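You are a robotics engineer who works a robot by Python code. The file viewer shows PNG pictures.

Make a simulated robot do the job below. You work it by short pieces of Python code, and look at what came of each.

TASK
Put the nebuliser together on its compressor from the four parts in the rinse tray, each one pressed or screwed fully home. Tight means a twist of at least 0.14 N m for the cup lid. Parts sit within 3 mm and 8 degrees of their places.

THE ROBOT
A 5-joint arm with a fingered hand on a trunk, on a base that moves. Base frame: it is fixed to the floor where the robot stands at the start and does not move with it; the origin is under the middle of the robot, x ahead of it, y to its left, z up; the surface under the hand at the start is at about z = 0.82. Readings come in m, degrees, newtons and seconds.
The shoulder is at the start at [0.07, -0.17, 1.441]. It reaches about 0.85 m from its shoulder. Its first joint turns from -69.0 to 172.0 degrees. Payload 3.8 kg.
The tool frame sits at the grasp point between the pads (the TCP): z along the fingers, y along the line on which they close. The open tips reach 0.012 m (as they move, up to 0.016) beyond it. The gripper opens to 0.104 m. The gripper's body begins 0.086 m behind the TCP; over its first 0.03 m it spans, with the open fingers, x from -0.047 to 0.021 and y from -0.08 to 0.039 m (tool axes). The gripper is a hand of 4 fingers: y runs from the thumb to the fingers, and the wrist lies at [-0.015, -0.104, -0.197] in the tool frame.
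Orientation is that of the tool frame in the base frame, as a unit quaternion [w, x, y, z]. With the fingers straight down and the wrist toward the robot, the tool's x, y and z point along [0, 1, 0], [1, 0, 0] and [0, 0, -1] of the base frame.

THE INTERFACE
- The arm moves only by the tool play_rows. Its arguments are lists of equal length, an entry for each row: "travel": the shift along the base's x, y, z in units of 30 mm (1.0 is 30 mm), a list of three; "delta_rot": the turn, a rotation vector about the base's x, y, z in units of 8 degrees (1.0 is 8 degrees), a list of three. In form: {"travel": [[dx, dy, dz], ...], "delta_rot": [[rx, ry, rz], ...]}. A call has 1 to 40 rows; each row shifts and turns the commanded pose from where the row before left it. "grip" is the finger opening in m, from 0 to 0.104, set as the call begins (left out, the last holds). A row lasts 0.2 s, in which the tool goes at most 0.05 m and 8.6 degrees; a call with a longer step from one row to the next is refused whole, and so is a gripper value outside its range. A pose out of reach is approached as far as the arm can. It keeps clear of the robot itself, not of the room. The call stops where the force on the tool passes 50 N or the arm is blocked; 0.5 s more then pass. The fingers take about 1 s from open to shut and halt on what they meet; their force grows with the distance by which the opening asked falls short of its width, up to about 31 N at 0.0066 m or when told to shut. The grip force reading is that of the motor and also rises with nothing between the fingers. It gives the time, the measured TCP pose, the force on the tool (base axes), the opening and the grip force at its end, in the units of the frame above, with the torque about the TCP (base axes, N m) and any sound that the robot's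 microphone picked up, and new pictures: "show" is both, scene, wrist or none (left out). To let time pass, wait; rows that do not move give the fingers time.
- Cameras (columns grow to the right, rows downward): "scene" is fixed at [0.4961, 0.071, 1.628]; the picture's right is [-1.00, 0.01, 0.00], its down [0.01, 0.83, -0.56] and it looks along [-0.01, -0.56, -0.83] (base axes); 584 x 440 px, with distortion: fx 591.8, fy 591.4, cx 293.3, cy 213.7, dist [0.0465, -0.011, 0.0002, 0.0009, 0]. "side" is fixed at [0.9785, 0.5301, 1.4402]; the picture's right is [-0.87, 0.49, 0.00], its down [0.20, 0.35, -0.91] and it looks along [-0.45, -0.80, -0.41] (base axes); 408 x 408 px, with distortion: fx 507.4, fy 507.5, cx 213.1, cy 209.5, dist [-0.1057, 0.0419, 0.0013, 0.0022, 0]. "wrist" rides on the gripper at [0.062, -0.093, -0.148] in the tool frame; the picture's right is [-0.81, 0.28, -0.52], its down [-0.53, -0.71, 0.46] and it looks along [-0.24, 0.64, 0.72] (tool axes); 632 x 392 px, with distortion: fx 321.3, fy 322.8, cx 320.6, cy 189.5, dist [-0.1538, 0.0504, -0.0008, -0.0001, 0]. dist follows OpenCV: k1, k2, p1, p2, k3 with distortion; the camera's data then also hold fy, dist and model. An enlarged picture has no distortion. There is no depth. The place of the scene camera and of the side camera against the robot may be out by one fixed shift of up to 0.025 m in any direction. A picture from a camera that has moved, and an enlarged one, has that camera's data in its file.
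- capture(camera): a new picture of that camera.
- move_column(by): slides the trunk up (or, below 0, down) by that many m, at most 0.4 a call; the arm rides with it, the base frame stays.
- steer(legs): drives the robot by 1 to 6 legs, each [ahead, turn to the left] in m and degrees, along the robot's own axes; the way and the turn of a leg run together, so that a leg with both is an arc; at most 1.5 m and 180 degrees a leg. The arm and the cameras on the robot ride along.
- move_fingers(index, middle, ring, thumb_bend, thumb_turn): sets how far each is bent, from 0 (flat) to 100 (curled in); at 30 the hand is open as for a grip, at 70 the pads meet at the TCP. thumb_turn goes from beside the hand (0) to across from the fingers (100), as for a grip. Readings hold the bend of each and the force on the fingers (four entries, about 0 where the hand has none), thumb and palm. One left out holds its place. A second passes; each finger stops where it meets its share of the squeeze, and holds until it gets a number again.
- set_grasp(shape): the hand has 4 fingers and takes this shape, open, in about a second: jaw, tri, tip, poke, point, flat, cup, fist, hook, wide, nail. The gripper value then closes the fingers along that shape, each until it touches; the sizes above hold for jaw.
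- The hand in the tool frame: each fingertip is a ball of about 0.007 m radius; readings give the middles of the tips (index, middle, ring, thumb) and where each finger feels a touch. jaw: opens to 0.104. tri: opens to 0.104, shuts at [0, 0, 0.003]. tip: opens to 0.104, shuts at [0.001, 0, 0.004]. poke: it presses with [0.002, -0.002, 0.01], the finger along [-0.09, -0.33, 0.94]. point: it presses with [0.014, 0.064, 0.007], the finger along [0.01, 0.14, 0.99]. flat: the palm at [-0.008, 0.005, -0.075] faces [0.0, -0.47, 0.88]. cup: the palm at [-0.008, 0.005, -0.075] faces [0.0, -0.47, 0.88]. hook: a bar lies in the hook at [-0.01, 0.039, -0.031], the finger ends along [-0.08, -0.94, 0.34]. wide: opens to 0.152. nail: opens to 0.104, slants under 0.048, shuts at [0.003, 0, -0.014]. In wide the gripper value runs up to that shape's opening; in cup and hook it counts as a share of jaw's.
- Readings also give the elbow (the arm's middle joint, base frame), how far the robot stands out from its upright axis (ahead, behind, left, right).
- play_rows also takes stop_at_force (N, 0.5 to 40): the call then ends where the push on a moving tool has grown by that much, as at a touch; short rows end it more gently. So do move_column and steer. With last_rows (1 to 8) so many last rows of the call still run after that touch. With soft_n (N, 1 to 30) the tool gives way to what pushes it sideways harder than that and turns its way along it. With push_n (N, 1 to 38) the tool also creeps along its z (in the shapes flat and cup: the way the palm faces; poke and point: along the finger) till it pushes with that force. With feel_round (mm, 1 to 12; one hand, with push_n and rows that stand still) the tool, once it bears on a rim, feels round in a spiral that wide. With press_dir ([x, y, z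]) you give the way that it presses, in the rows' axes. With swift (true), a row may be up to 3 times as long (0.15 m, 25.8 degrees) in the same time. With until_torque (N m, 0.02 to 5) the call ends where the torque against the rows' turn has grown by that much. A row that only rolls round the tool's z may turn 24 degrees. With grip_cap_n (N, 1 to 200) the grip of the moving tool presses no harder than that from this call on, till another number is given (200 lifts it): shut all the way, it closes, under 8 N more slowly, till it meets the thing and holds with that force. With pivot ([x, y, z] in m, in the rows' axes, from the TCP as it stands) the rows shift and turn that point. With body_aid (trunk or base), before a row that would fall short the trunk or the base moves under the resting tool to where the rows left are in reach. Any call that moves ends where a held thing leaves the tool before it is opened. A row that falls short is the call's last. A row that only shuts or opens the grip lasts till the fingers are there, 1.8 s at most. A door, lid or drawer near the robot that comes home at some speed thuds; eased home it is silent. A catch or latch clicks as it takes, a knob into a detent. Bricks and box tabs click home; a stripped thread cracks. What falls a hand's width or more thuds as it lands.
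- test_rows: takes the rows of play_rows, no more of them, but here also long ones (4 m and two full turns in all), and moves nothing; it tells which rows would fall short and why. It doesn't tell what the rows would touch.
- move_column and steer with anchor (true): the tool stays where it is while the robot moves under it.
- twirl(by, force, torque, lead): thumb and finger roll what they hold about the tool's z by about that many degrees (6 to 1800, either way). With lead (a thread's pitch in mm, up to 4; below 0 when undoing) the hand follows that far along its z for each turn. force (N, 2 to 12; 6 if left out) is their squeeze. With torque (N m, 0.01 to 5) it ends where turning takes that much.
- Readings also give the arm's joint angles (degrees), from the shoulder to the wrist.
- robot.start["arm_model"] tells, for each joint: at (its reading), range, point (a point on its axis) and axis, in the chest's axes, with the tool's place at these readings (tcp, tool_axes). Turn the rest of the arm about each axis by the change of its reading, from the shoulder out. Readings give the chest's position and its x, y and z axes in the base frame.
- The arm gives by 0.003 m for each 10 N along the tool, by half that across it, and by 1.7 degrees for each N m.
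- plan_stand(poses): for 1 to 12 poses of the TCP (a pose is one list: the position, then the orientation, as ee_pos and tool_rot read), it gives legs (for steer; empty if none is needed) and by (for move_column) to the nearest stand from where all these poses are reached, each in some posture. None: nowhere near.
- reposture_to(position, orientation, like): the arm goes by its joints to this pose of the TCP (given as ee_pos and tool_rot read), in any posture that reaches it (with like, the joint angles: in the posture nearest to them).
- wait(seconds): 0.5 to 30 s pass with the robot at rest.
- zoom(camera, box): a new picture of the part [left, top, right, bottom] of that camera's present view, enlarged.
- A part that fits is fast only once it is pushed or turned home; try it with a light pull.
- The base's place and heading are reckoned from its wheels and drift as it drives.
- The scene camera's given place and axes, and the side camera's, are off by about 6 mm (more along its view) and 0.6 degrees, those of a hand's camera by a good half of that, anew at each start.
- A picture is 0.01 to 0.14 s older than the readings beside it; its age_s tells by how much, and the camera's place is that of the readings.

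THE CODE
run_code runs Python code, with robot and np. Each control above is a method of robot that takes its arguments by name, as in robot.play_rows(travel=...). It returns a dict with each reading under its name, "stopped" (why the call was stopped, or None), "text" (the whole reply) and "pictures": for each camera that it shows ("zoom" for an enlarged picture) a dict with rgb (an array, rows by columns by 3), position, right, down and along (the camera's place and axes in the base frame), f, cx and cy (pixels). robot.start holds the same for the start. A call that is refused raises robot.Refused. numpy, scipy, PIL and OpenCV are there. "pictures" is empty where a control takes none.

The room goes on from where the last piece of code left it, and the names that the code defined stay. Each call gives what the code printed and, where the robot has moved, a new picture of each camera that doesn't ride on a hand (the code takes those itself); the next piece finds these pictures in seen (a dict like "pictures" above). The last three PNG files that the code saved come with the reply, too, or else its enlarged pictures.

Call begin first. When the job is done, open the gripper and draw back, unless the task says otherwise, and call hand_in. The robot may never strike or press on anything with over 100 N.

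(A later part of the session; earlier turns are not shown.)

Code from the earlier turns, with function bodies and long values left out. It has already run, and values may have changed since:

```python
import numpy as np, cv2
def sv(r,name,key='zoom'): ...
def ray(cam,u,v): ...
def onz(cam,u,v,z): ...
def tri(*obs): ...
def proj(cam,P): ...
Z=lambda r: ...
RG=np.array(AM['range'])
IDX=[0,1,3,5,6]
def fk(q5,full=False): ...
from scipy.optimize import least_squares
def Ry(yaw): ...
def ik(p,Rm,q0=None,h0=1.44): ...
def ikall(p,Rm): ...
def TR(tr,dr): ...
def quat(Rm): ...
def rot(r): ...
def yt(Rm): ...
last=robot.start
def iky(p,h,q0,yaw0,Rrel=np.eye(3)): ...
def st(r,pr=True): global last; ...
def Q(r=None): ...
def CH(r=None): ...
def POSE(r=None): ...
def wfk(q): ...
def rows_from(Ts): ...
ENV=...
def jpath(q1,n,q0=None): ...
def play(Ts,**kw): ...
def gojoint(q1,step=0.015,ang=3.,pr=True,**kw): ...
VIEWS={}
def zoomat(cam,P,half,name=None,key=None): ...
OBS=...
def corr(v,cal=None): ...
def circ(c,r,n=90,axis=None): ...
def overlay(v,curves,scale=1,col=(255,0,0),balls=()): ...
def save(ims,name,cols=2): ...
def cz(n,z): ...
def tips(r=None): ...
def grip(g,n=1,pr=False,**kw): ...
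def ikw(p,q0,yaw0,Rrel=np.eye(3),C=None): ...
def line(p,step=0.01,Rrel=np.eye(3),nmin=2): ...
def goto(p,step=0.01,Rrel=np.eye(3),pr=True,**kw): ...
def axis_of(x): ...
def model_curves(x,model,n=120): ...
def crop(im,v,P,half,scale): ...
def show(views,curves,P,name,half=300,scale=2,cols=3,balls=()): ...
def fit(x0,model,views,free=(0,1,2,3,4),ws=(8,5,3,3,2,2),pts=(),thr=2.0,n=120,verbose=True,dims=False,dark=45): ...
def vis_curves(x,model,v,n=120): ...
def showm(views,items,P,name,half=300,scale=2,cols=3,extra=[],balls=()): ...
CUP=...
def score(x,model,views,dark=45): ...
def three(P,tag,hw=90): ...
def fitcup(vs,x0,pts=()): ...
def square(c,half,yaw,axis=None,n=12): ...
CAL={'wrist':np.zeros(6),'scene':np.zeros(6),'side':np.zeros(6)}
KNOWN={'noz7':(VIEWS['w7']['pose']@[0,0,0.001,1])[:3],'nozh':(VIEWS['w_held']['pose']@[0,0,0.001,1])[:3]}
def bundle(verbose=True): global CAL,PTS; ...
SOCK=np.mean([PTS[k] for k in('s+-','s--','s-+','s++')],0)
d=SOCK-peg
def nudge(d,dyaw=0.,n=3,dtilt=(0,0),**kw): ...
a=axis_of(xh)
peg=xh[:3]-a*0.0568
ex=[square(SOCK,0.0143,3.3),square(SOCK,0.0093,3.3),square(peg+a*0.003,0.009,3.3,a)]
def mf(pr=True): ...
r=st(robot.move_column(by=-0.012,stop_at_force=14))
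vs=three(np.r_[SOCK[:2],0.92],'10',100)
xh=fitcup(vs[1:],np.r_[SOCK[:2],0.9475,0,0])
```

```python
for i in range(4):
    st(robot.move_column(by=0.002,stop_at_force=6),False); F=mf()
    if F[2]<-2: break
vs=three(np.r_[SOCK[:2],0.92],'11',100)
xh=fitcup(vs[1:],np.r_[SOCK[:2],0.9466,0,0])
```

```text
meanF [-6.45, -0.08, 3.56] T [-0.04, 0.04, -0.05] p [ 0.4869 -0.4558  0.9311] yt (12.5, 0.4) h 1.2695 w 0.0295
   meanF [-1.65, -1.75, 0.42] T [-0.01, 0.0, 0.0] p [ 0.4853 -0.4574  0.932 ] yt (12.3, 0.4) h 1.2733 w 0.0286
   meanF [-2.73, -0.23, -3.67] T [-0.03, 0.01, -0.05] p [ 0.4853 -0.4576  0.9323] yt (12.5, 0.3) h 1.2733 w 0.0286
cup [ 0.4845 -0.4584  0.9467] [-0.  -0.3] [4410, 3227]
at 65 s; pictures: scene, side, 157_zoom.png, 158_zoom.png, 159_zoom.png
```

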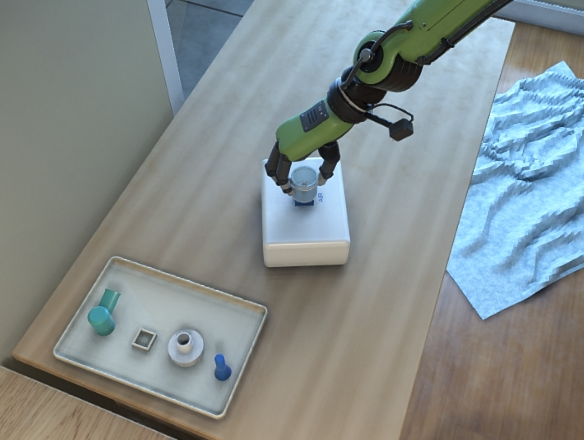

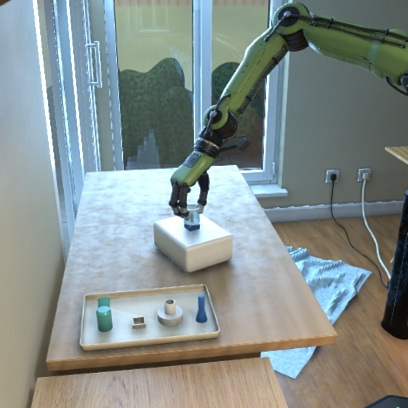

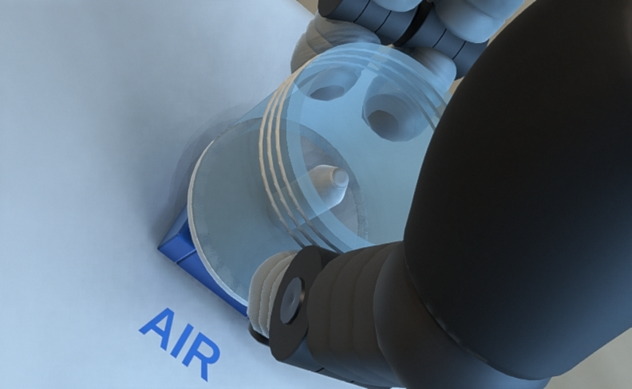

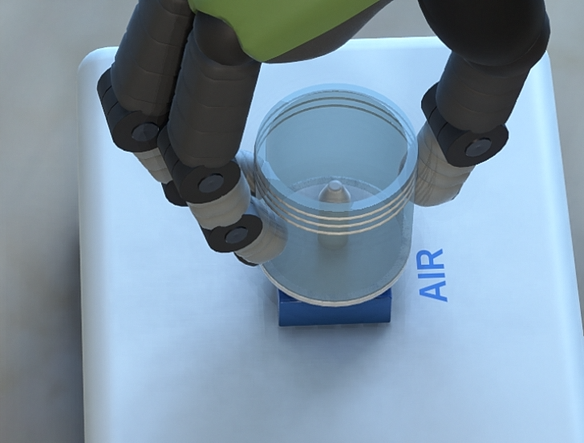

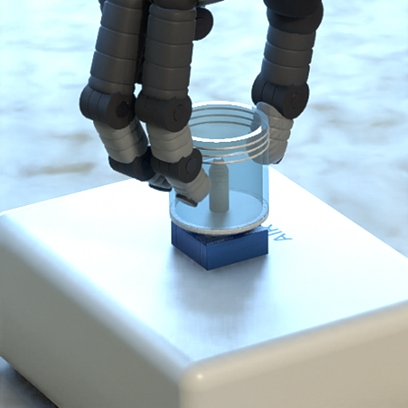

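```python
st(robot.move_column(by=-0.002),False)
grip(0.065,pr=True)
st(robot.move_column(by=0.195))
vs=[zoomat('scene',np.r_[SOCK[:2],0.92],49,key='sC'),zoomat('side',np.r_[SOCK[:2],0.92],34,key='dC'),zoomat('wrist',np.r_[SOCK[:2],0.93],60,key='wC')]
XCUP=fitcup(vs,np.r_[SOCK[:2],0.9466,0,0])
showm(vs,[(XCUP,CUP)],np.r_[SOCK[:2],0.925],'a.png',320,2,3)
BAF=PTS['baf'].copy()
xb,e=ikw(np.r_[BAF[:2],1.07],np.array([25,7,90,-80,10.]),-10); print(xb,e)
def clearance(Ts,tip=0.012):
    out=[]
    for T in Ts:
        E=(T@np.r_[ENV,[[0,0,tip,1]]].T)[:3].T
        near=np.linalg.norm(E[:,:2]-SOCK[:2],axis=1)<0.09
        out.append((E[:,2].min(),E[near,2].min() if near.any() else 9))
    return np.min(out,0).round(3)
print(clearance(jpath(xb[:5],40)))
```

```text
t 67.5 p [ 0.4858 -0.4573  0.9323] yaw,tilt (12.3, 0.3) F [-0.7, 0.6, 0.3] T [0.01, 0.0, 0.01] w 0.0629 ff 0.1 q [-50.0, 114.8, 92.4, 5.7, 105.0] h 1.2733 stop None
t 70.2 p [ 0.4863 -0.4577  1.1247] yaw,tilt (12.3, 0.3) F [-0.4, -0.2, 0.2] T [0.03, 0.02, -0.01] w 0.0632 ff 0.1 q [-50.0, 114.7, 92.5, 5.7, 105.0] h 1.4684 stop None
cup [ 0.4845 -0.4586  0.9465] [-0.  -0.4] [4839, 4238, 927]
[ 21.9661   5.6553  94.7852 -80.1652   8.7005  -9.0871] 6.963326191958125e-15
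[0.998 0.998]
at 70 s; pictures: scene, side, a.png
```

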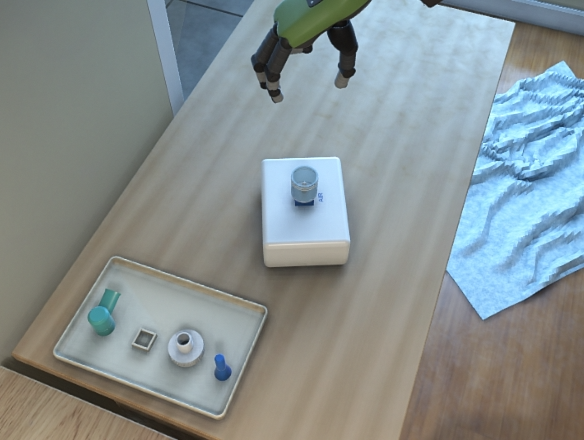

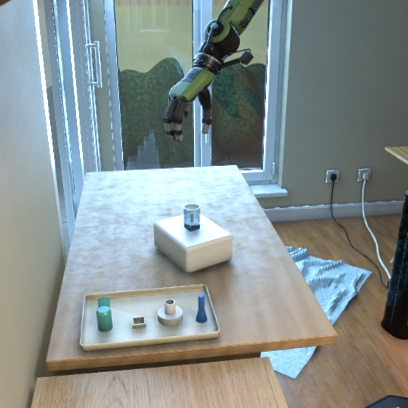

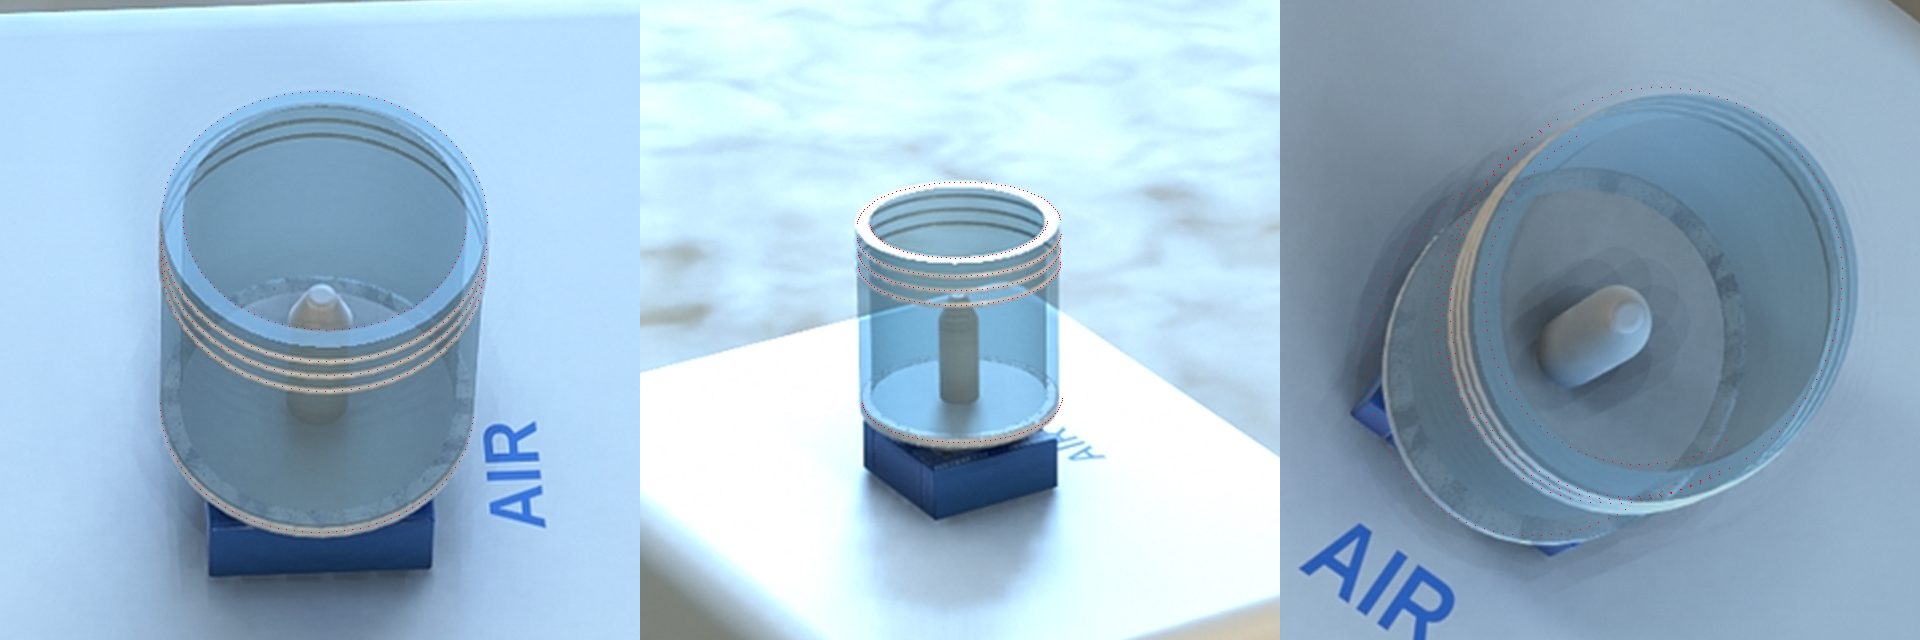

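```python
gojoint(xb[:5],grip=0.032)
st(robot.move_column(by=-0.16))
goto(np.r_[BAF[:2],0.91])
BAFM=[[0,0.0045,0,'e'],[-0.0015,0.006,-1,'e'],[-0.0303,0.0061,1,'r'],[-0.0545,0.012,1,'e']]
vs=three(np.r_[BAF[:2],0.87],'B0',110)
xB=np.r_[BAF,0,0]
showm(vs,[(xB,BAFM)],np.r_[BAF[:2],0.865],'a.png',320,2,3,balls=[(p,0.007) for p in tips()])
print(last['fingertips'])
```

```text
t 78.4 p [ 0.5969 -0.2054  1.0732] yaw,tilt (-9.1, 0.3) F [-0.8, -1.6, -0.3] T [-0.01, 0.0, 0.0] w 0.0304 ff 0.0 q [22.1, 5.7, 95.2, -80.6, 8.5] h 1.4681 stop None
t 80.9 p [ 0.5956 -0.2063  0.912 ] yaw,tilt (-9.1, 0.1) F [0.2, 0.1, 0.9] T [0.01, -0.01, 0.0] w 0.0304 ff 0.1 q [22.1, 5.6, 94.7, -80.4, 8.6] h 1.3108 stop None
t 81.6 p [ 0.5962 -0.2048  0.9107] yaw,tilt (-9.1, 0.2) F [-0.6, 0.8, -0.4] T [0.02, -0.02, 0.0] w 0.0304 ff 0.1 q [22.1, 5.6, 94.5, -80.3, 8.6] h 1.3107 stop None
[[0.0083, 0.0235, 0.0042], [-0.0086, 0.023, 0.0035], [-0.0246, -0.0068, -0.0556], [0.0004, -0.0239, 0.0026]]
at 82 s; pictures: scene, side, a.png
```

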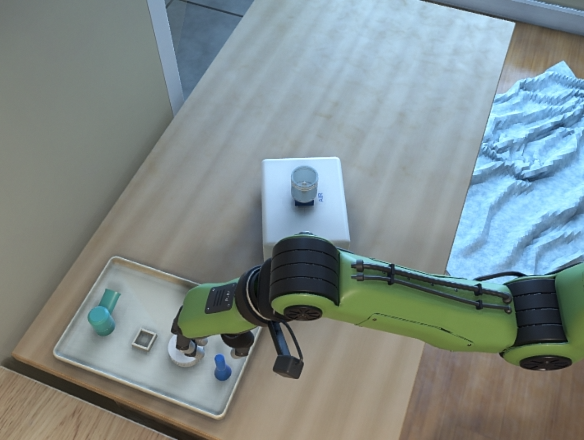

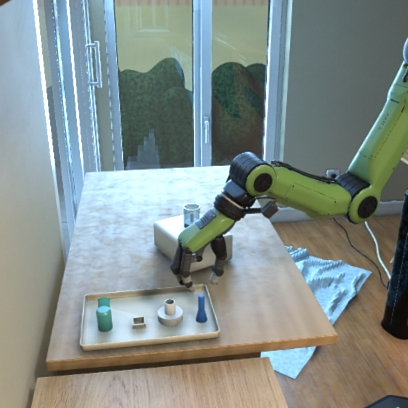

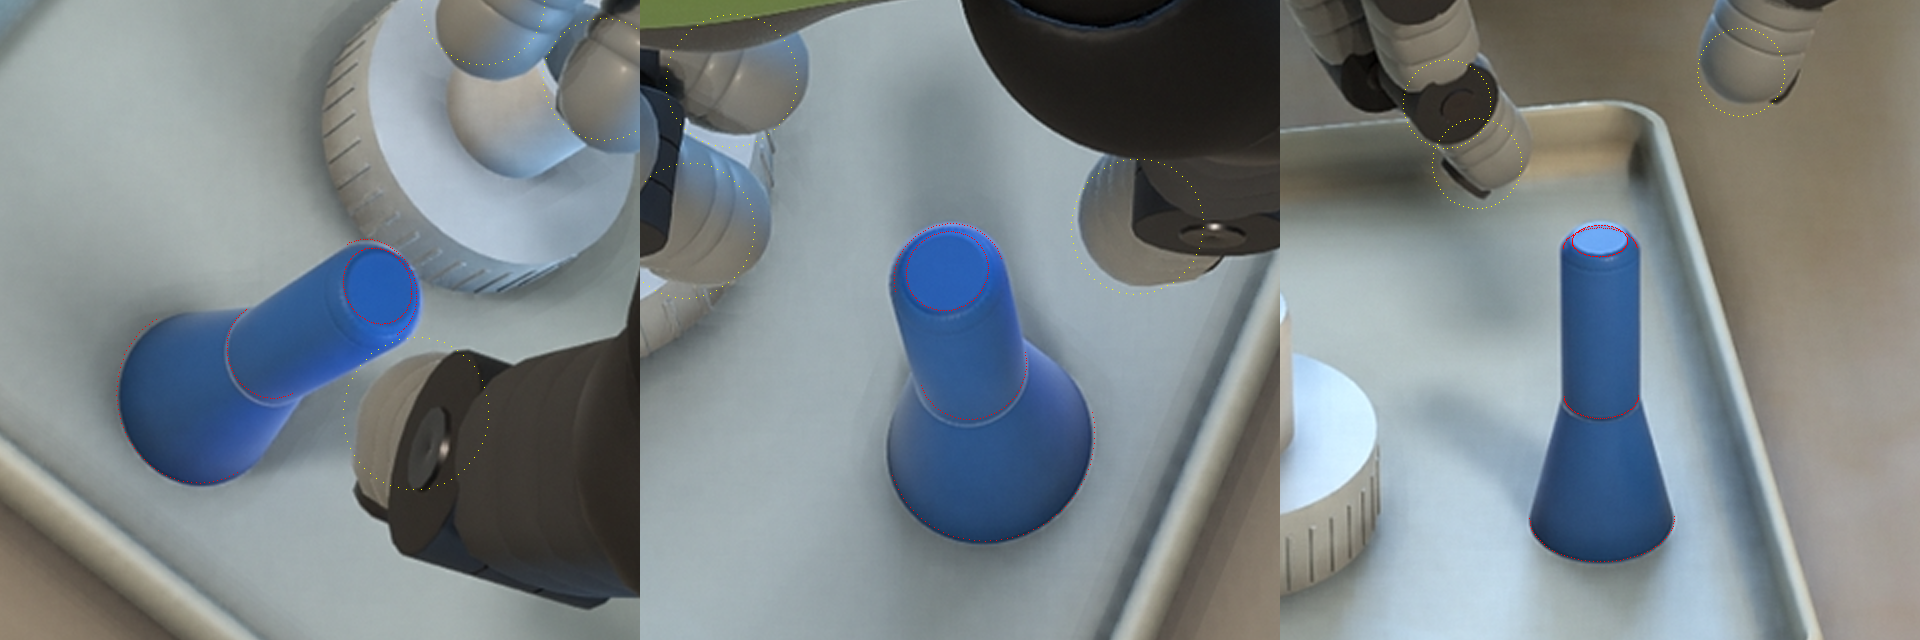

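```python
BAFM=[[0,0.0044,0,'e'],[-0.0015,0.006,-1,'e'],[-0.0312,0.0062,1,'r'],[-0.0545,0.012,1,'e']]
xB,BAFM=fit(np.r_[BAF[:2],0.8807,0,0],BAFM,[VIEWS[k] for k in('sB0','dB0','w2baf','s2','d7')],free=(0,1),ws=(3,2,2),dims=True,dark=20); print(BAFM)
ty=rot(last)[:,1]
tgt=np.r_[xB[:2]-ty[:2]*0.0012,0.8778]
goto(tgt,step=0.005,stop_at_force=3)
vs=three(np.r_[BAF[:2],0.87],'B1',110)
showm(vs,[(xB,BAFM)],np.r_[BAF[:2],0.865],'a.png',320,2,3,balls=[(p,0.007) for p in tips()])
```

```text
fit [ 0.596  -0.206   0.8807] tilt deg [0. 0.] n 1306 med 0.28
[[0.00038, 0.00474, 0, 'e'], [-0.0005, 0.0056, -1, 'e'], [-0.03109, 0.00658, 1, 'r'], [-0.05496, 0.01222, 1, 'e']]
t 83.5 p [ 0.5941 -0.2058  0.877 ] yaw,tilt (-9.0, 0.2) F [-0.2, -0.3, 0.6] T [-0.03, 0.0, -0.02] w 0.0304 ff 0.0 q [19.8, 5.5, 90.8, -73.8, 8.9] h 1.3107 stop None
at 84 s; pictures: scene, side, a.png
```

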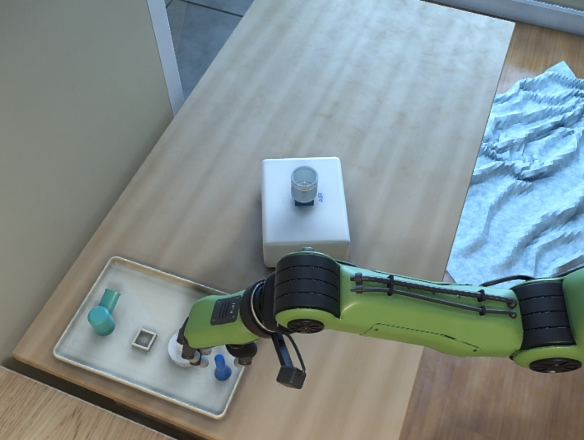

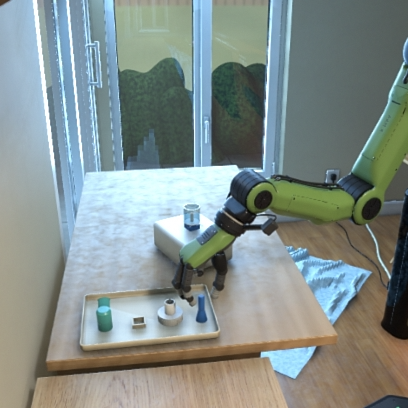

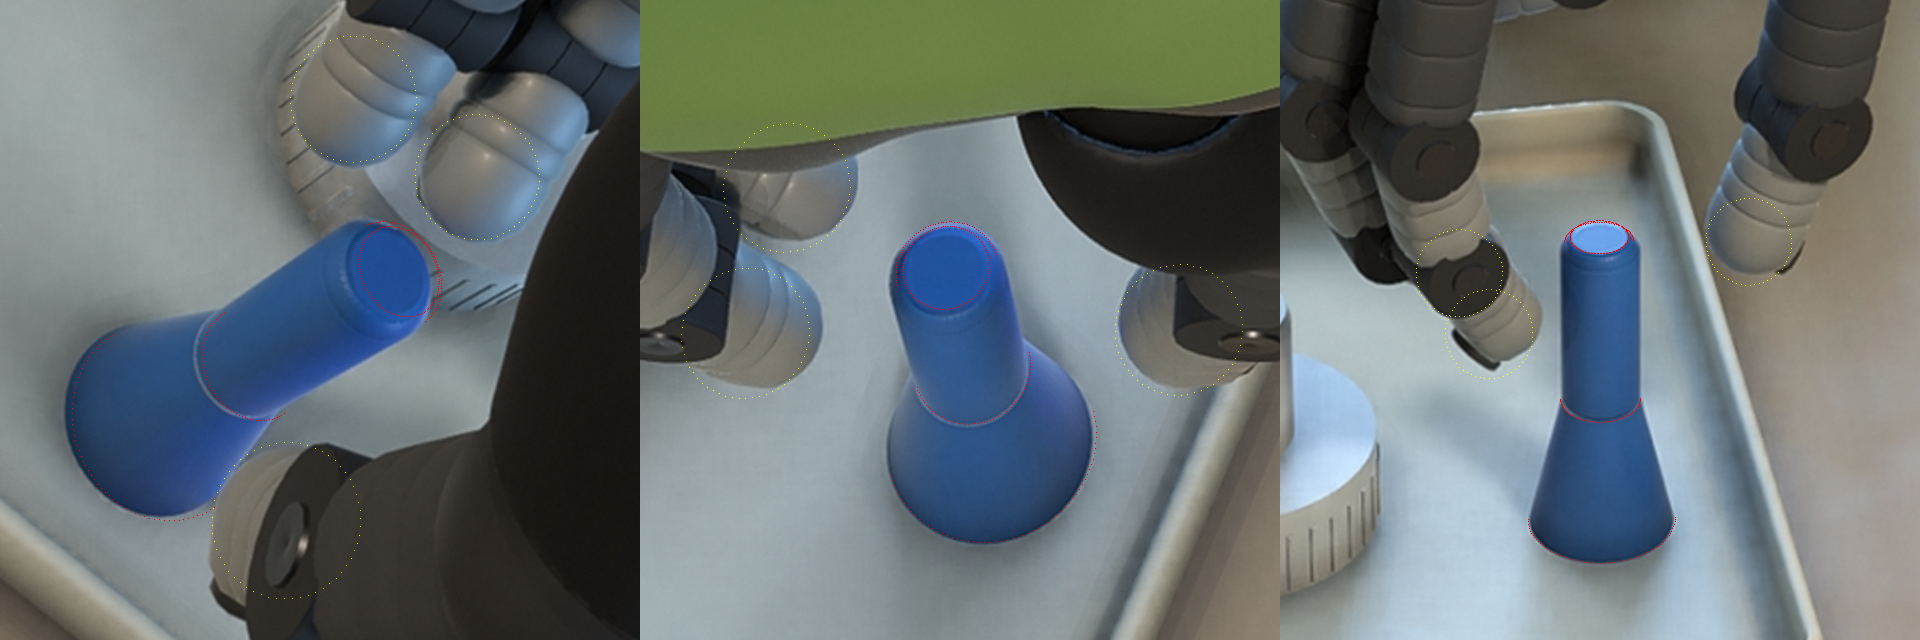

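```python
def fing():
    print('   ',[l for l in last['text'].split('\n') if l.startswith(('finger forces','fingertips','touch','bend'))])
grip(0.0,pr=True,grip_cap_n=5); fing()
grip(0.0,n=3,pr=True,grip_cap_n=10); fing()
vs=three(np.r_[BAF[:2],0.87],'B2',110)
showm(vs,[(xB,BAFM)],np.r_[BAF[:2],0.865],'a.png',320,2,3)
```

```text
t 85.0 p [ 0.595  -0.206   0.8784] yaw,tilt (-9.0, 0.2) F [0.4, 0.2, 0.2] T [0.02, -0.03, 0.01] w 0.0008 ff 4.5 q [19.9, 5.5, 90.8, -73.8, 8.9] h 1.3107 stop None
    ['bend: [67.0, 69.0, 96.0, 68.0, 100.0]', 'finger forces: [5.2, 1.5, 0.0, 0.0, 5.9, 0.0]', 'fingertips: [[0.009, 0.0043, 0.005], [-0.0089, 0.0091, 0.0042], [-0.0256, -0.007, -0.0572], [-0.0025, -0.0128, 0.0022]]', 'touch: [[0.0055, 0.0026, 0.0049], [-0.0052, 0.0038, 0.0037], -, [-0.0008, -0.0082, 0.0028]]']
t 85.9 p [ 0.5947 -0.206   0.878 ] yaw,tilt (-9.0, 0.2) F [-0.2, -0.1, 0.8] T [-0.02, 0.03, -0.01] w 0.0 ff 9.4 q [19.8, 5.5, 90.8, -73.8, 8.9] h 1.3107 stop None
    ['bend: [67.0, 69.0, 100.0, 68.0, 100.0]', 'finger forces: [7.6, 6.2, 0.1, 0.0, 9.8, 0.1]', 'fingertips: [[0.0083, 0.0044, 0.004], [-0.0089, 0.0091, 0.0042], [-0.0254, -0.0054, -0.0641], [-0.001, -0.0107, 0.0025]]', 'touch: [[0.005, 0.0019, 0.0041], [-0.0058, 0.0049, 0.0045], -, [-0.001, -0.0061, 0.0028]]']
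at 86 s; pictures: scene, side, a.png
```

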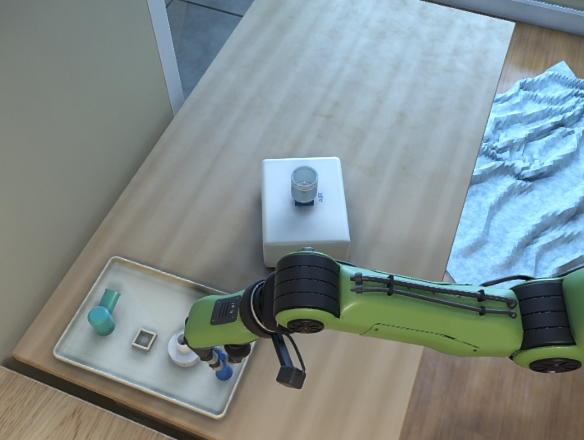

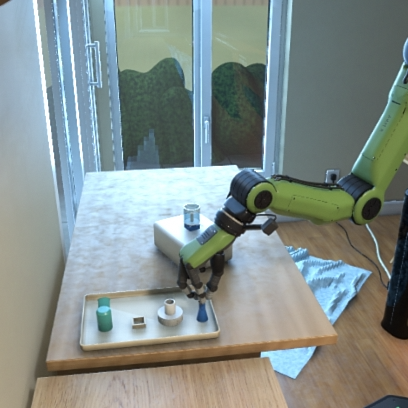

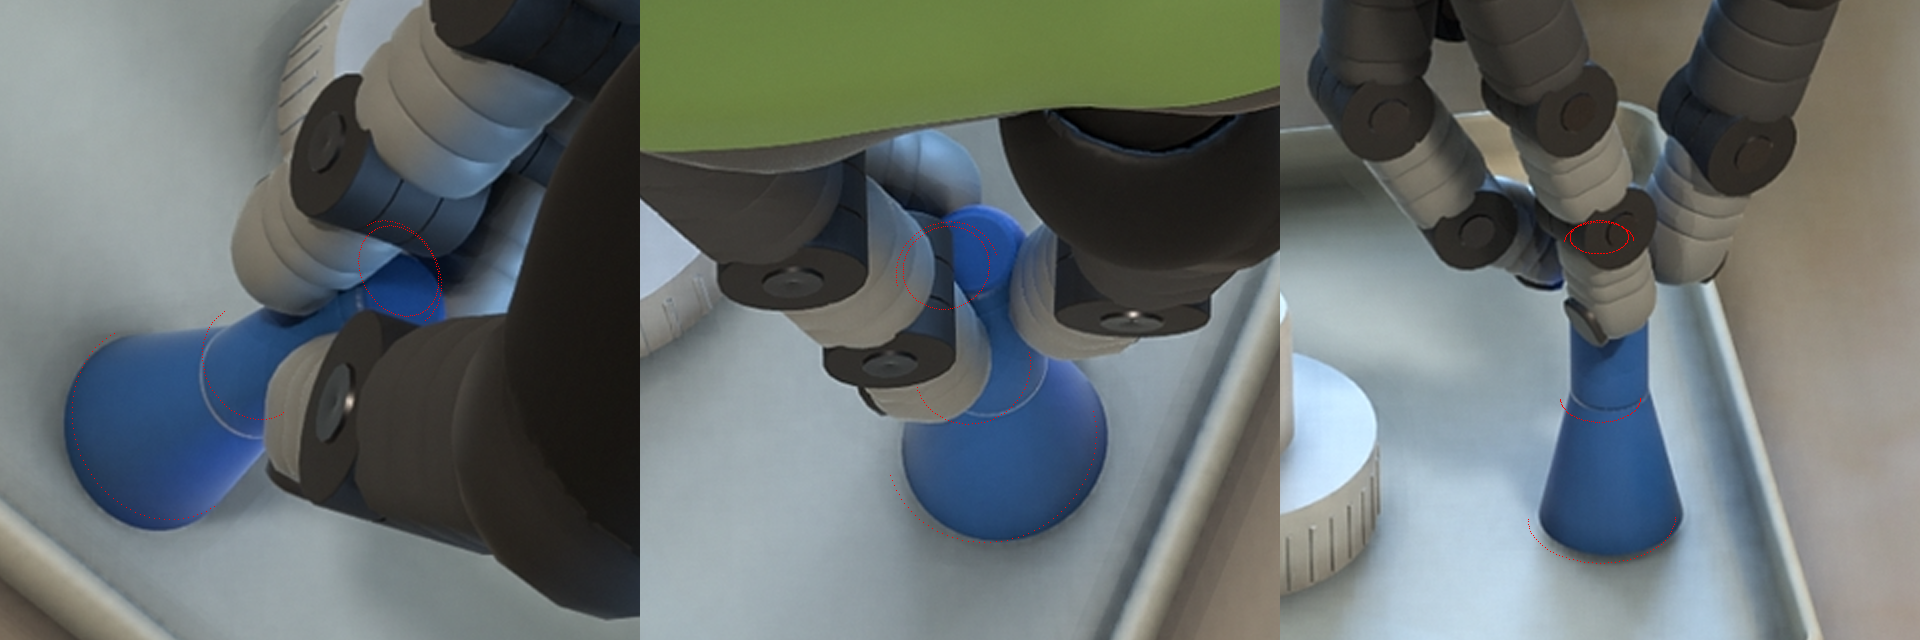

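```python
st(robot.move_column(by=0.05,stop_at_force=5)); fing()
P=POSE()[:3,3]
vs=three(P+[0,0,-0.02],'B3',110)
BAFH=[[-0.0311,0.0065,1,'r'],[-0.055,0.0122,1,'e']]
def fitm(vs,x0,M,dark=20,ws=(8,5,3,2,2),name='part',dz=0.001,pts=()):
    res=[]
    for d in ([0,0,0,0,0],[0.0015,0,0,0,0],[-.0015,0,0,0,0],[0,.0015,0,0,0],[0,-.0015,0,0,0],[0,0,dz,0,0],[0,0,-dz,0,0]):
        x=fit(np.array(x0)+d,M,vs,ws=ws,verbose=False,n=80,dark=dark,pts=pts); s=score(x,M,vs,dark); res.append((sum(s),x,s))
    b=max(res,key=lambda t:t[0]); print(name,b[1][:3],np.degrees(b[1][3:]).round(1),b[2]); return b[1]
xb=fitm(vs[1:],np.r_[P+[-0.001,-0.001,0.0035],0,0],BAFH)
print('base',xb[:3]-axis_of(xb)*0.055,'TCP',P)
showm(vs,[(xb,BAFM)],P+[0,0,-0.02],'a.png',320,2,3)
```

```text
t 89.8 p [ 0.594  -0.206   0.9281] yaw,tilt (-9.0, 0.2) F [0.6, 0.1, 0.2] T [0.01, 0.0, 0.02] w 0.0 ff 10.4 q [19.9, 5.6, 91.2, -74.3, 8.9] h 1.3582 stop None
    ['bend: [68.0, 69.0, 100.0, 68.0, 100.0]', 'finger forces: [7.1, 8.0, 0.1, 0.0, 9.6, 0.0]', 'fingertips: [[0.0078, 0.003, 0.0035], [-0.0101, 0.0095, 0.0036], [-0.0249, -0.0034, -0.0655], [-0.0006, -0.0099, 0.0034]]', 'touch: [[0.0053, 0.0026, 0.0041], [-0.007, 0.0057, 0.0041], -, [0.0008, -0.004, 0.0025]]']
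part [ 0.5944 -0.2076  0.9312] [ 1.9 -1.5] [1372, 1088]
base [ 0.5925 -0.2061  0.8762] TCP [ 0.594  -0.206   0.9281]
at 90 s; pictures: scene, side, a.png
```

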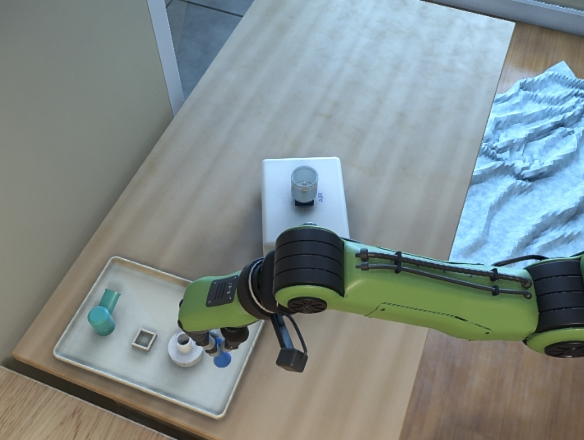

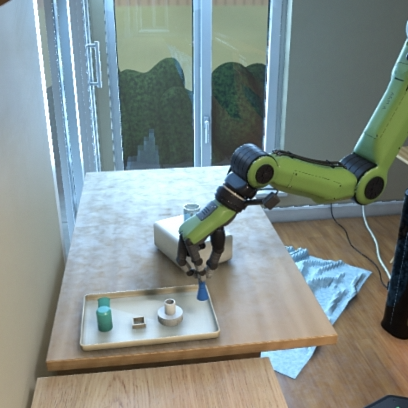

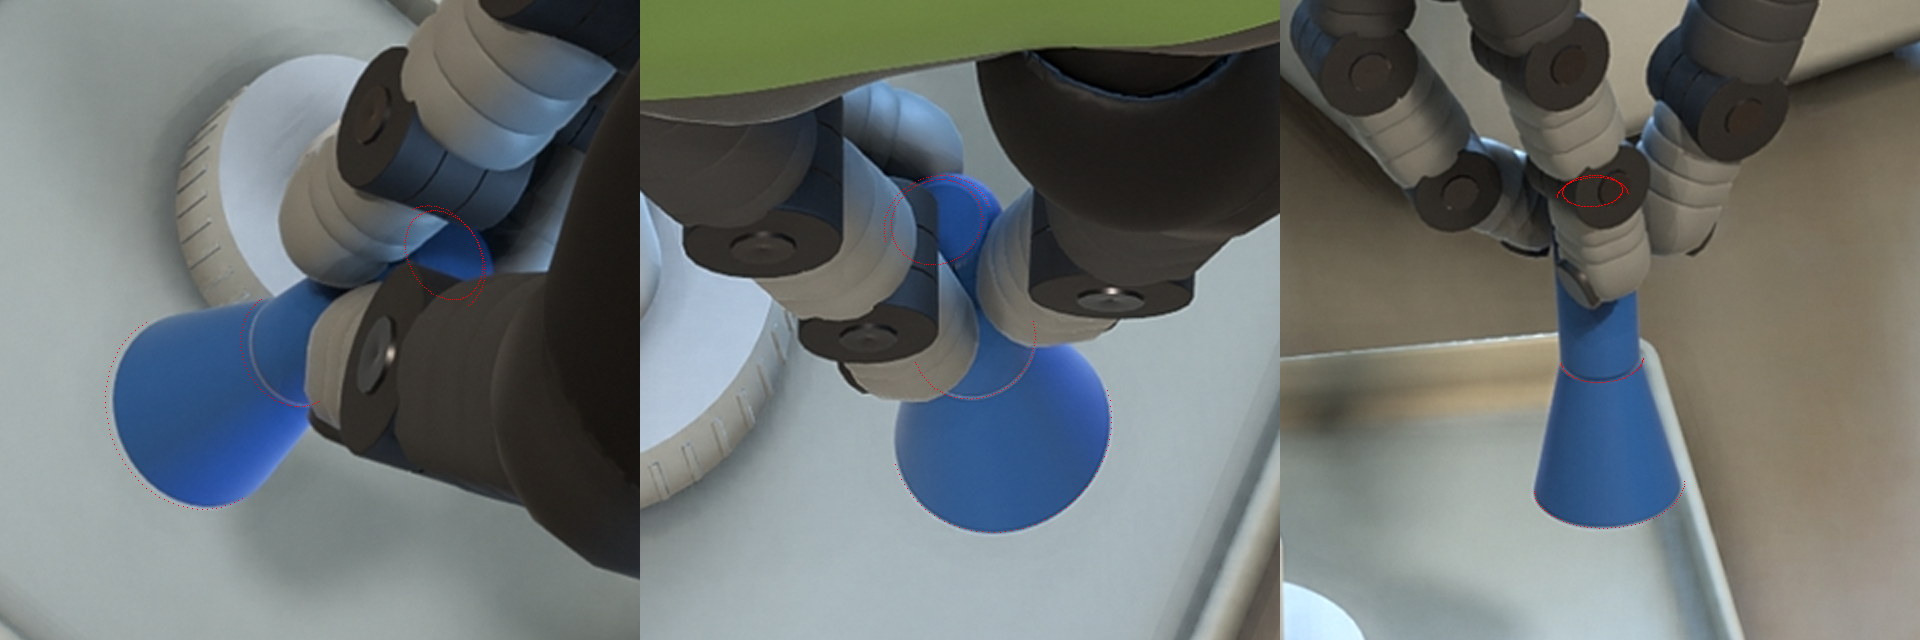

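```python
st(robot.move_column(by=0.115))
xs,e=ik(np.r_[XCUP[:2],0.95],Ry(12),np.array([-53,113,92,5,103.]),1.3); print(xs,e)
Ts=jpath(xs[:5],40); cl=clearance(Ts,0.056); print(cl)
for T in Ts[::4]: print((T@[0,0,.056,1])[:3], yt(T[:3,:3]))
if cl[1]>0.965 and cl[0]>0.92:
    gojoint(xs[:5]); fing()
```

```text
t 91.7 p [ 0.5953 -0.2071  1.0417] yaw,tilt (-9.0, 0.2) F [-1.3, 0.7, 1.1] T [-0.01, -0.03, 0.02] w 0.0008 ff 7.2 q [19.9, 5.6, 90.9, -74.1, 8.9] h 1.4732 stop None
[-50.2888 114.6134  92.1844   5.731  105.1983   1.2932] 1.1522519520755276e-11
[0.951 0.951]
[ 0.5938 -0.2052  0.9856] (-9.0, 0.1)
[ 0.5673 -0.3126  0.9569] (-18.0, 5.7)
[ 0.5382 -0.4107  0.9513] (-23.3, 12.1)
[ 0.5132 -0.493   0.9659] (-24.9, 18.3)
[ 0.497  -0.5541  0.9941] (-23.2, 23.5)
[ 0.4911 -0.591   1.028 ] (-18.9, 26.8)
[ 0.4939 -0.6027  1.0593] (-12.8, 27.6)
[ 0.5007 -0.5909  1.0814] (-6.0, 25.3)
[ 0.5053 -0.5592  1.0907] (0.5, 19.8)
[ 0.5014 -0.5129  1.0872] (6.5, 11.2)
[ 0.484  -0.4577  1.0739] (12.0, 0.0)
at 92 s; pictures: scene, side
```

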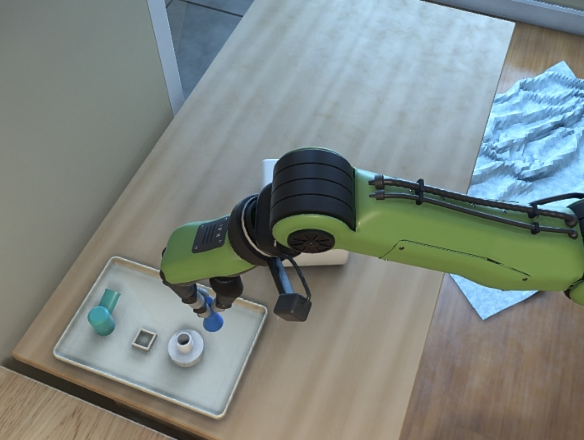

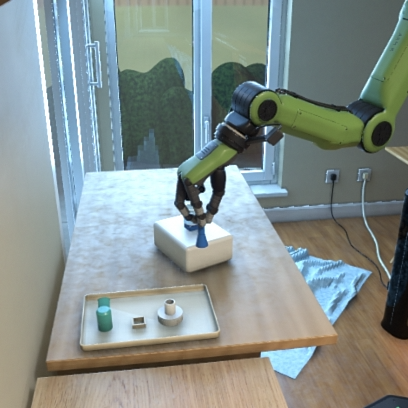

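```python
fing()
goto(POSE()[:3,3]+[0,0,0.08]); fing()
Ts=jpath(xs[:5],40); cl=clearance(Ts,0.056); print(cl)
P=POSE()[:3,3]
a=zoomat('wrist',P+[0,0,-0.02],110)
if cl[1]>0.975 and cl[0]>0.92 and last['finger_force']>5:
    gojoint(xs[:5]); fing()
P=POSE()[:3,3]
vs=three(P+[0,0,-0.02],'B4',110)
save([a['rgb']]+[v['rgb'] for v in vs],'a.png',2)
```

```text
['bend: [68.0, 69.0, 100.0, 68.0, 100.0]', 'finger forces: [5.4, 6.8, 0.0, 0.0, 6.6, 0.0]', 'fingertips: [[0.0096, 0.003, 0.0039], [-0.0101, 0.0095, 0.0036], [-0.0249, -0.0034, -0.0655], [-0.0014, -0.0107, 0.0032]]', 'touch: [[0.004, 0.0027, 0.003], [-0.0053, 0.0064, 0.0044], -, [-0.0012, -0.0052, 0.0027]]']
t 93.9 p [ 0.5938 -0.2046  1.1233] yaw,tilt (-10.0, 0.4) F [0.3, 0.5, -1.1] T [-0.03, 0.0, -0.02] w 0.0008 ff 7.0 q [25.2, 6.0, 100.3, -89.1, 9.2] h 1.4731 stop None
    ['bend: [68.0, 69.0, 100.0, 68.0, 100.0]', 'finger forces: [5.5, 6.8, 0.1, 0.0, 6.5, 0.1]', 'fingertips: [[0.0096, 0.003, 0.0039], [-0.0101, 0.0095, 0.0036], [-0.0249, -0.0034, -0.0655], [-0.0014, -0.0107, 0.0032]]', 'touch: [[0.0053, 0.0029, 0.0031], [-0.0054, 0.0059, 0.0039], -, [-0.0006, -0.0044, 0.0029]]']
[1.011 1.011]
t 101.8 p [ 0.4857 -0.4594  1.1302] yaw,tilt (12.0, 0.0) F [0.2, 0.4, -0.6] T [0.02, -0.01, 0.0] w 0.0008 ff 6.6 q [-50.3, 114.7, 92.2, 5.7, 105.4] h 1.4732 stop None
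    ['bend: [69.0, 68.0, 100.0, 68.0, 100.0]', 'finger forces: [6.0, 8.0, 0.0, 0.0, 7.1, 0.0]', 'fingertips: [[0.0092, 0.002, 0.0039], [-0.0105, 0.0099, 0.0035], [-0.0249, -0.0034, -0.0655], [-0.0014, -0.0107, 0.0032]]', 'touch: [[0.0044, 0.003, 0.002], [-0.0072, 0.0073, 0.0028], -, [-0.0013, -0.0046, 0.0028]]']
at 102 s; pictures: scene, side, a.png
```

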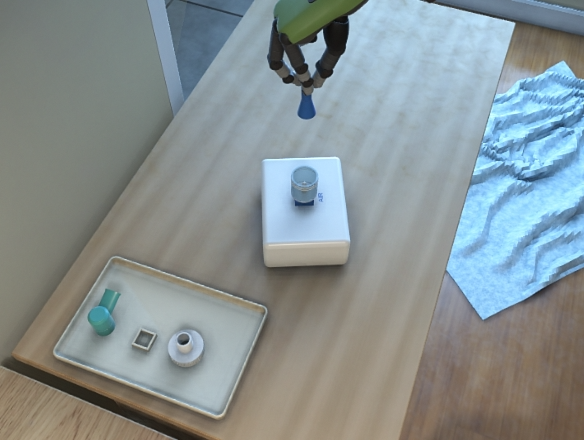

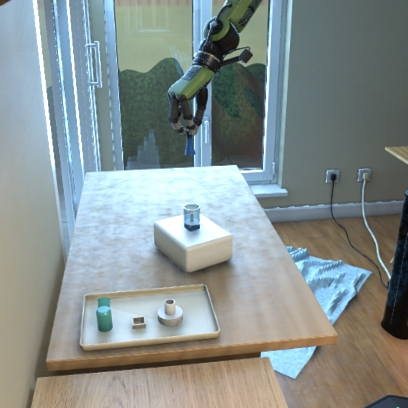

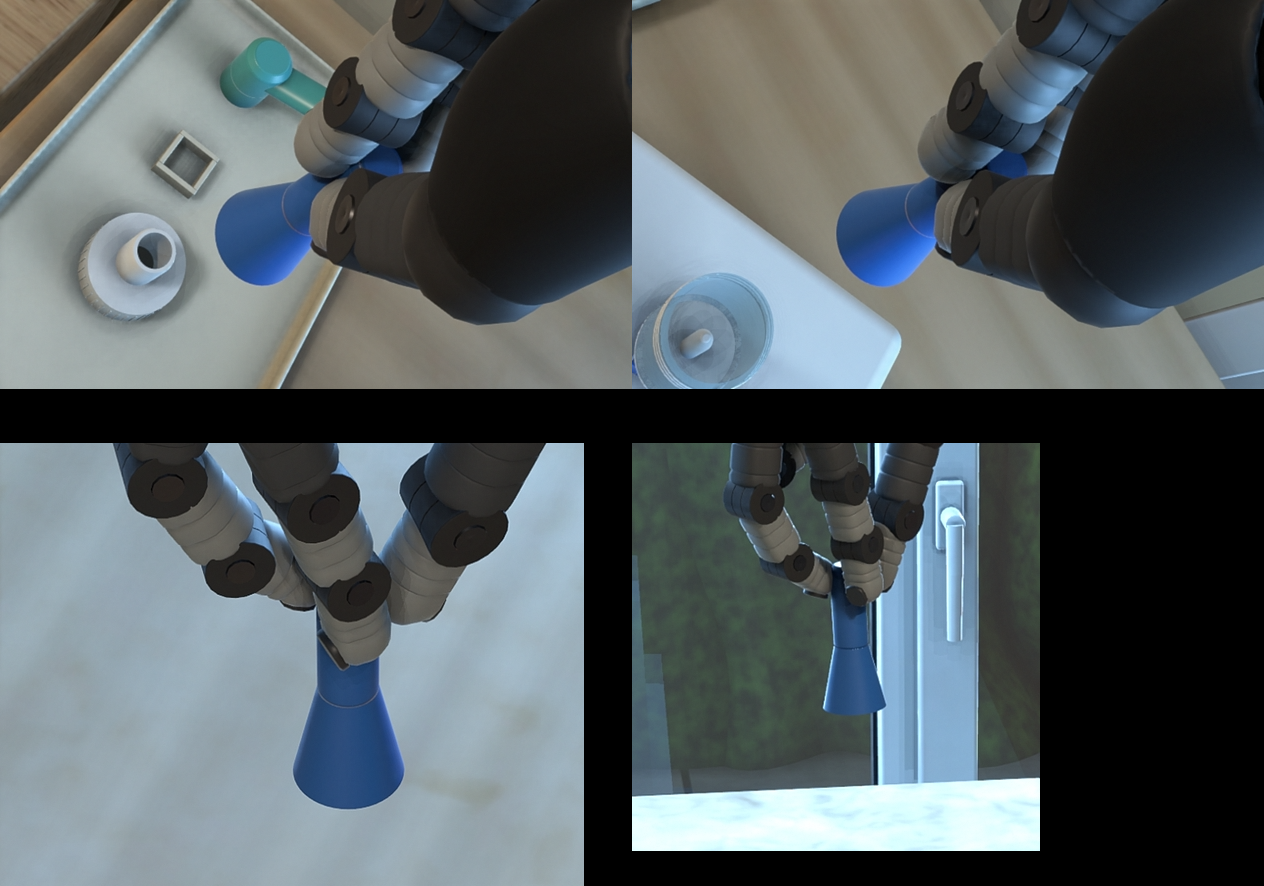

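```python
st(robot.move_column(by=-0.118)); fing()
P=POSE()[:3,3]
vs=three(np.r_[XCUP[:2],0.972],'B5',110)
def fitb(vs,x0):
    res=[]
    for tx,ty in((0,0),(.05,0),(0,-.05),(.05,-.05),(.08,-.08),(0.03,-0.1)):
        x=np.array(x0,float); x[3:]+=[tx,ty]
        x=fit(x,BAFH,vs,ws=(10,6,3,2,2),verbose=False,n=80,dark=20); s=score(x,BAFH,vs,20); res.append((sum(s),x,s))
    b=max(res,key=lambda t:t[0]); x=b[1]; print('baffle top',x[:3],np.degrees(x[3:]).round(1),b[2],'base',x[:3]-axis_of(x)*0.055); return x
xb=fitb(vs[1:],np.r_[P+[0,-0.001,0.003],0,0]); 
xb2=fitb(vs[:2],np.r_[P+[0,-0.001,0.003],0,0]); print('cup',XCUP)
showm(vs,[(xb,BAFH),(XCUP,CUP)],np.r_[XCUP[:2],0.968],'a.png',320,2,3)
```

```text
t 103.7 p [ 0.4848 -0.4588  1.0133] yaw,tilt (11.9, 0.1) F [-0.9, -0.2, 0.1] T [0.02, 0.01, 0.01] w 0.0008 ff 6.4 q [-50.2, 114.7, 92.1, 5.7, 105.4] h 1.3556 stop None
    ['bend: [69.0, 68.0, 100.0, 68.0, 100.0]', 'finger forces: [5.3, 7.8, 0.0, 0.0, 7.5, 0.0]', 'fingertips: [[0.0092, 0.002, 0.0039], [-0.0105, 0.0099, 0.0035], [-0.0249, -0.0034, -0.0655], [-0.0014, -0.0107, 0.0032]]', 'touch: [[0.0035, 0.0019, 0.002], [-0.0068, 0.0066, 0.0035], -, [0.0, -0.0041, 0.0037]]']
baffle top [ 0.4877 -0.4625  1.0147] [ 1.7 -1.6] [1738, 883] base [ 0.4861 -0.4609  0.9597]
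baffle top [ 0.4871 -0.4624  1.0144] [ 1.8 -2. ] [1732, 885] base [ 0.4853 -0.4605  0.9595]
cup [ 0.4845 -0.4586  0.9465 -0.0004 -0.0073]
at 104 s; pictures: scene, side, a.png
```

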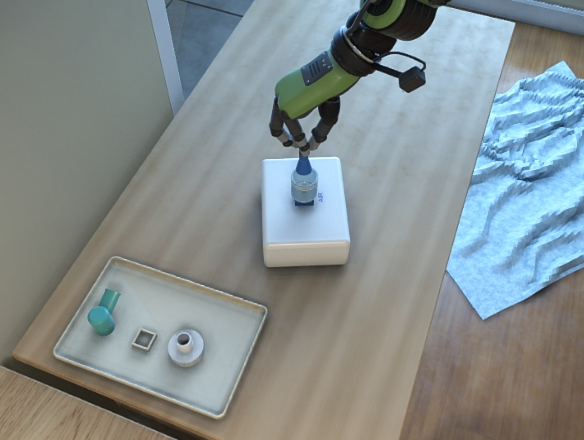

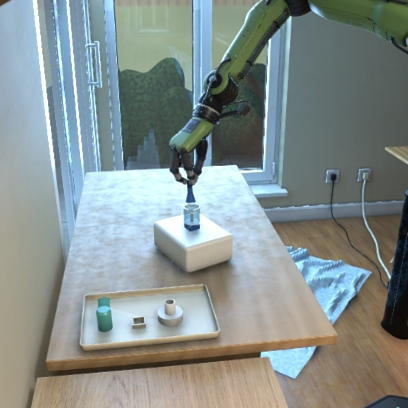

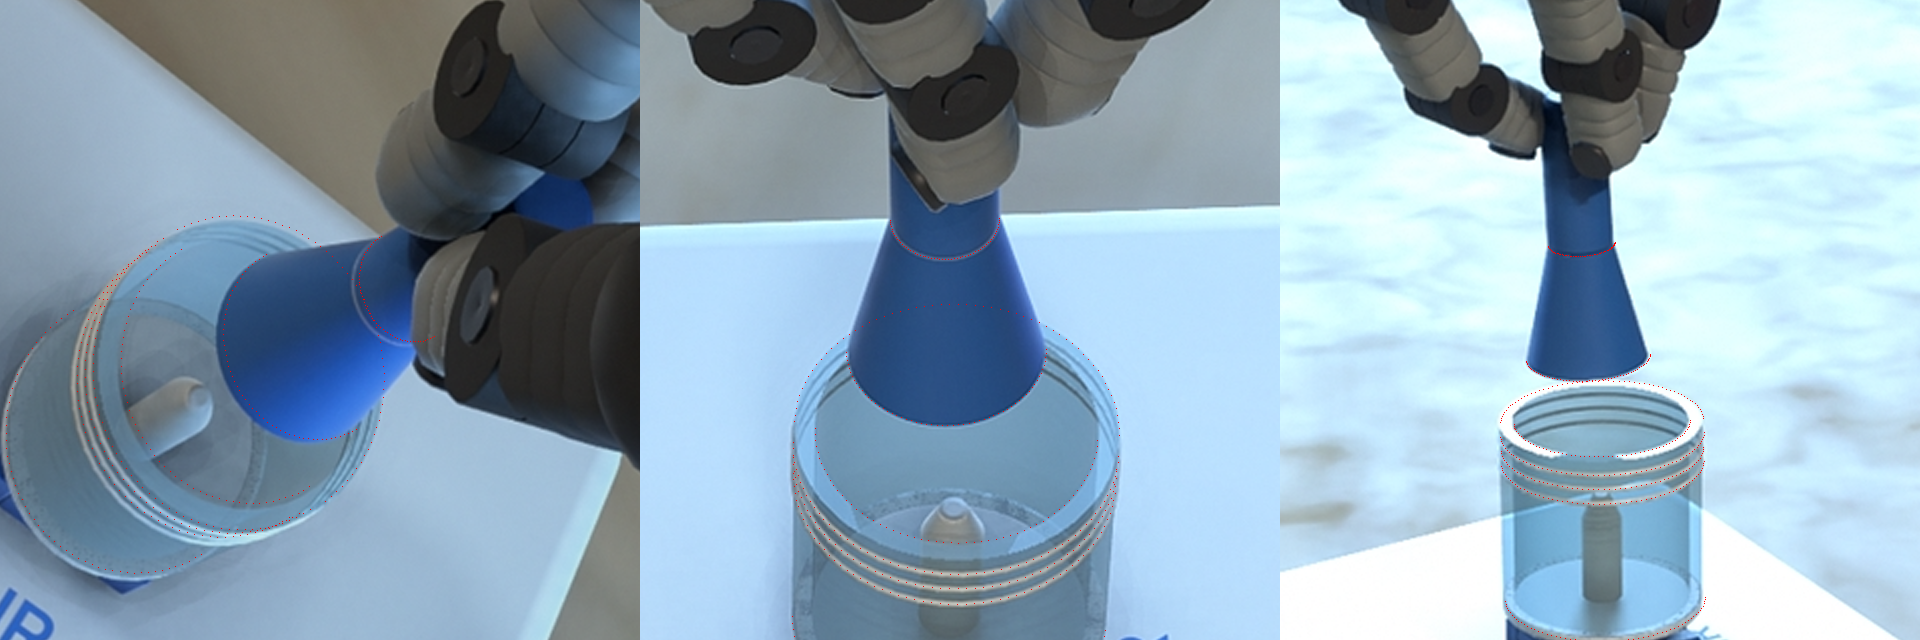

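```python
def align(p_now,a_now,p_tgt,a_tgt=(0,0,1),n=None,dry=False,**kw):
    q0=Q(); T=wfk(q0); pt=np.linalg.inv(T)@np.r_[p_now,1]; at=T[:3,:3].T@np.array(a_now)
    def res(q):
        M=wfk(q); return np.r_[((M@pt)[:3]-p_tgt)*10,M[:3,:3]@at-np.array(a_tgt)]
    s=least_squares(res,q0,bounds=(RG[IDX,0],RG[IDX,1]),x_scale=30); q=s.x
    M=wfk(q); print('align dq',(q-q0).round(1),'dTCP',M[:3,3]-T[:3,3],'yt',yt(M[:3,:3]),'res',round(np.linalg.norm(s.fun),5))
    if dry: return q
    n=n or int(min(40,max(3,np.abs(q-q0).max()/1.5)))
    return st(play(jpath(q,n),**kw))
NOZ=XCUP[:3]-axis_of(XCUP)*0.0161
xb=(xb+xb2)/2; base=xb[:3]-axis_of(xb)*0.055
align(base,axis_of(xb),np.r_[NOZ[:2],base[2]])
st(robot.move_column(by=-0.024,stop_at_force=3)); fing()
P=POSE()[:3,3]
vs=three(np.r_[XCUP[:2],0.955],'B6',110)
x0=np.r_[NOZ[:2],xb[2]-0.024,0,0]
xb=fit(x0,BAFH,vs[1:],ws=(5,3,2,2),dark=20); print('base',xb[:3]-axis_of(xb)*0.055,NOZ)
showm(vs,[(x0,BAFH)],np.r_[XCUP[:2],0.95],'a.png',320,2,3)
```

```text
align dq [ 1.4 -1.9  1.8 -1.2 -5.8] dTCP [-0.0031  0.0039 -0.0001] yt (15.4, 2.6) res 0.0
t 104.6 p [ 0.4817 -0.4565  1.0119] yaw,tilt (15.2, 2.9) F [0.2, 0.0, -0.6] T [0.03, -0.06, -0.02] w 0.0009 ff 7.3 q [-48.8, 112.5, 94.3, 3.8, 99.4] h 1.3555 stop None
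t 106.5 p [ 0.4822 -0.4565  0.9877] yaw,tilt (15.1, 2.9) F [-0.9, 0.0, -0.4] T [-0.02, 0.0, -0.01] w 0.0009 ff 6.6 q [-48.9, 112.6, 94.3, 3.7, 99.4] h 1.3324 stop None
    ['bend: [70.0, 68.0, 100.0, 68.0, 100.0]', 'finger forces: [5.0, 7.7, 0.0, 0.1, 7.3, 0.1]', 'fingertips: [[0.0092, 0.002, 0.0039], [-0.0105, 0.0099, 0.0035], [-0.0249, -0.0034, -0.0655], [-0.0014, -0.0107, 0.0032]]', 'touch: [[0.0037, 0.0022, 0.0014], [-0.0068, 0.0062, 0.0027], -, [-0.0004, -0.0049, 0.0029]]']
fit [ 0.4837 -0.4574  0.9918] tilt deg [0.06 0.76] n 157 med 0.29
base [ 0.4836 -0.4582  0.9368] [ 0.4845 -0.4584  0.9304]
at 107 s; pictures: scene, side, a.png
```

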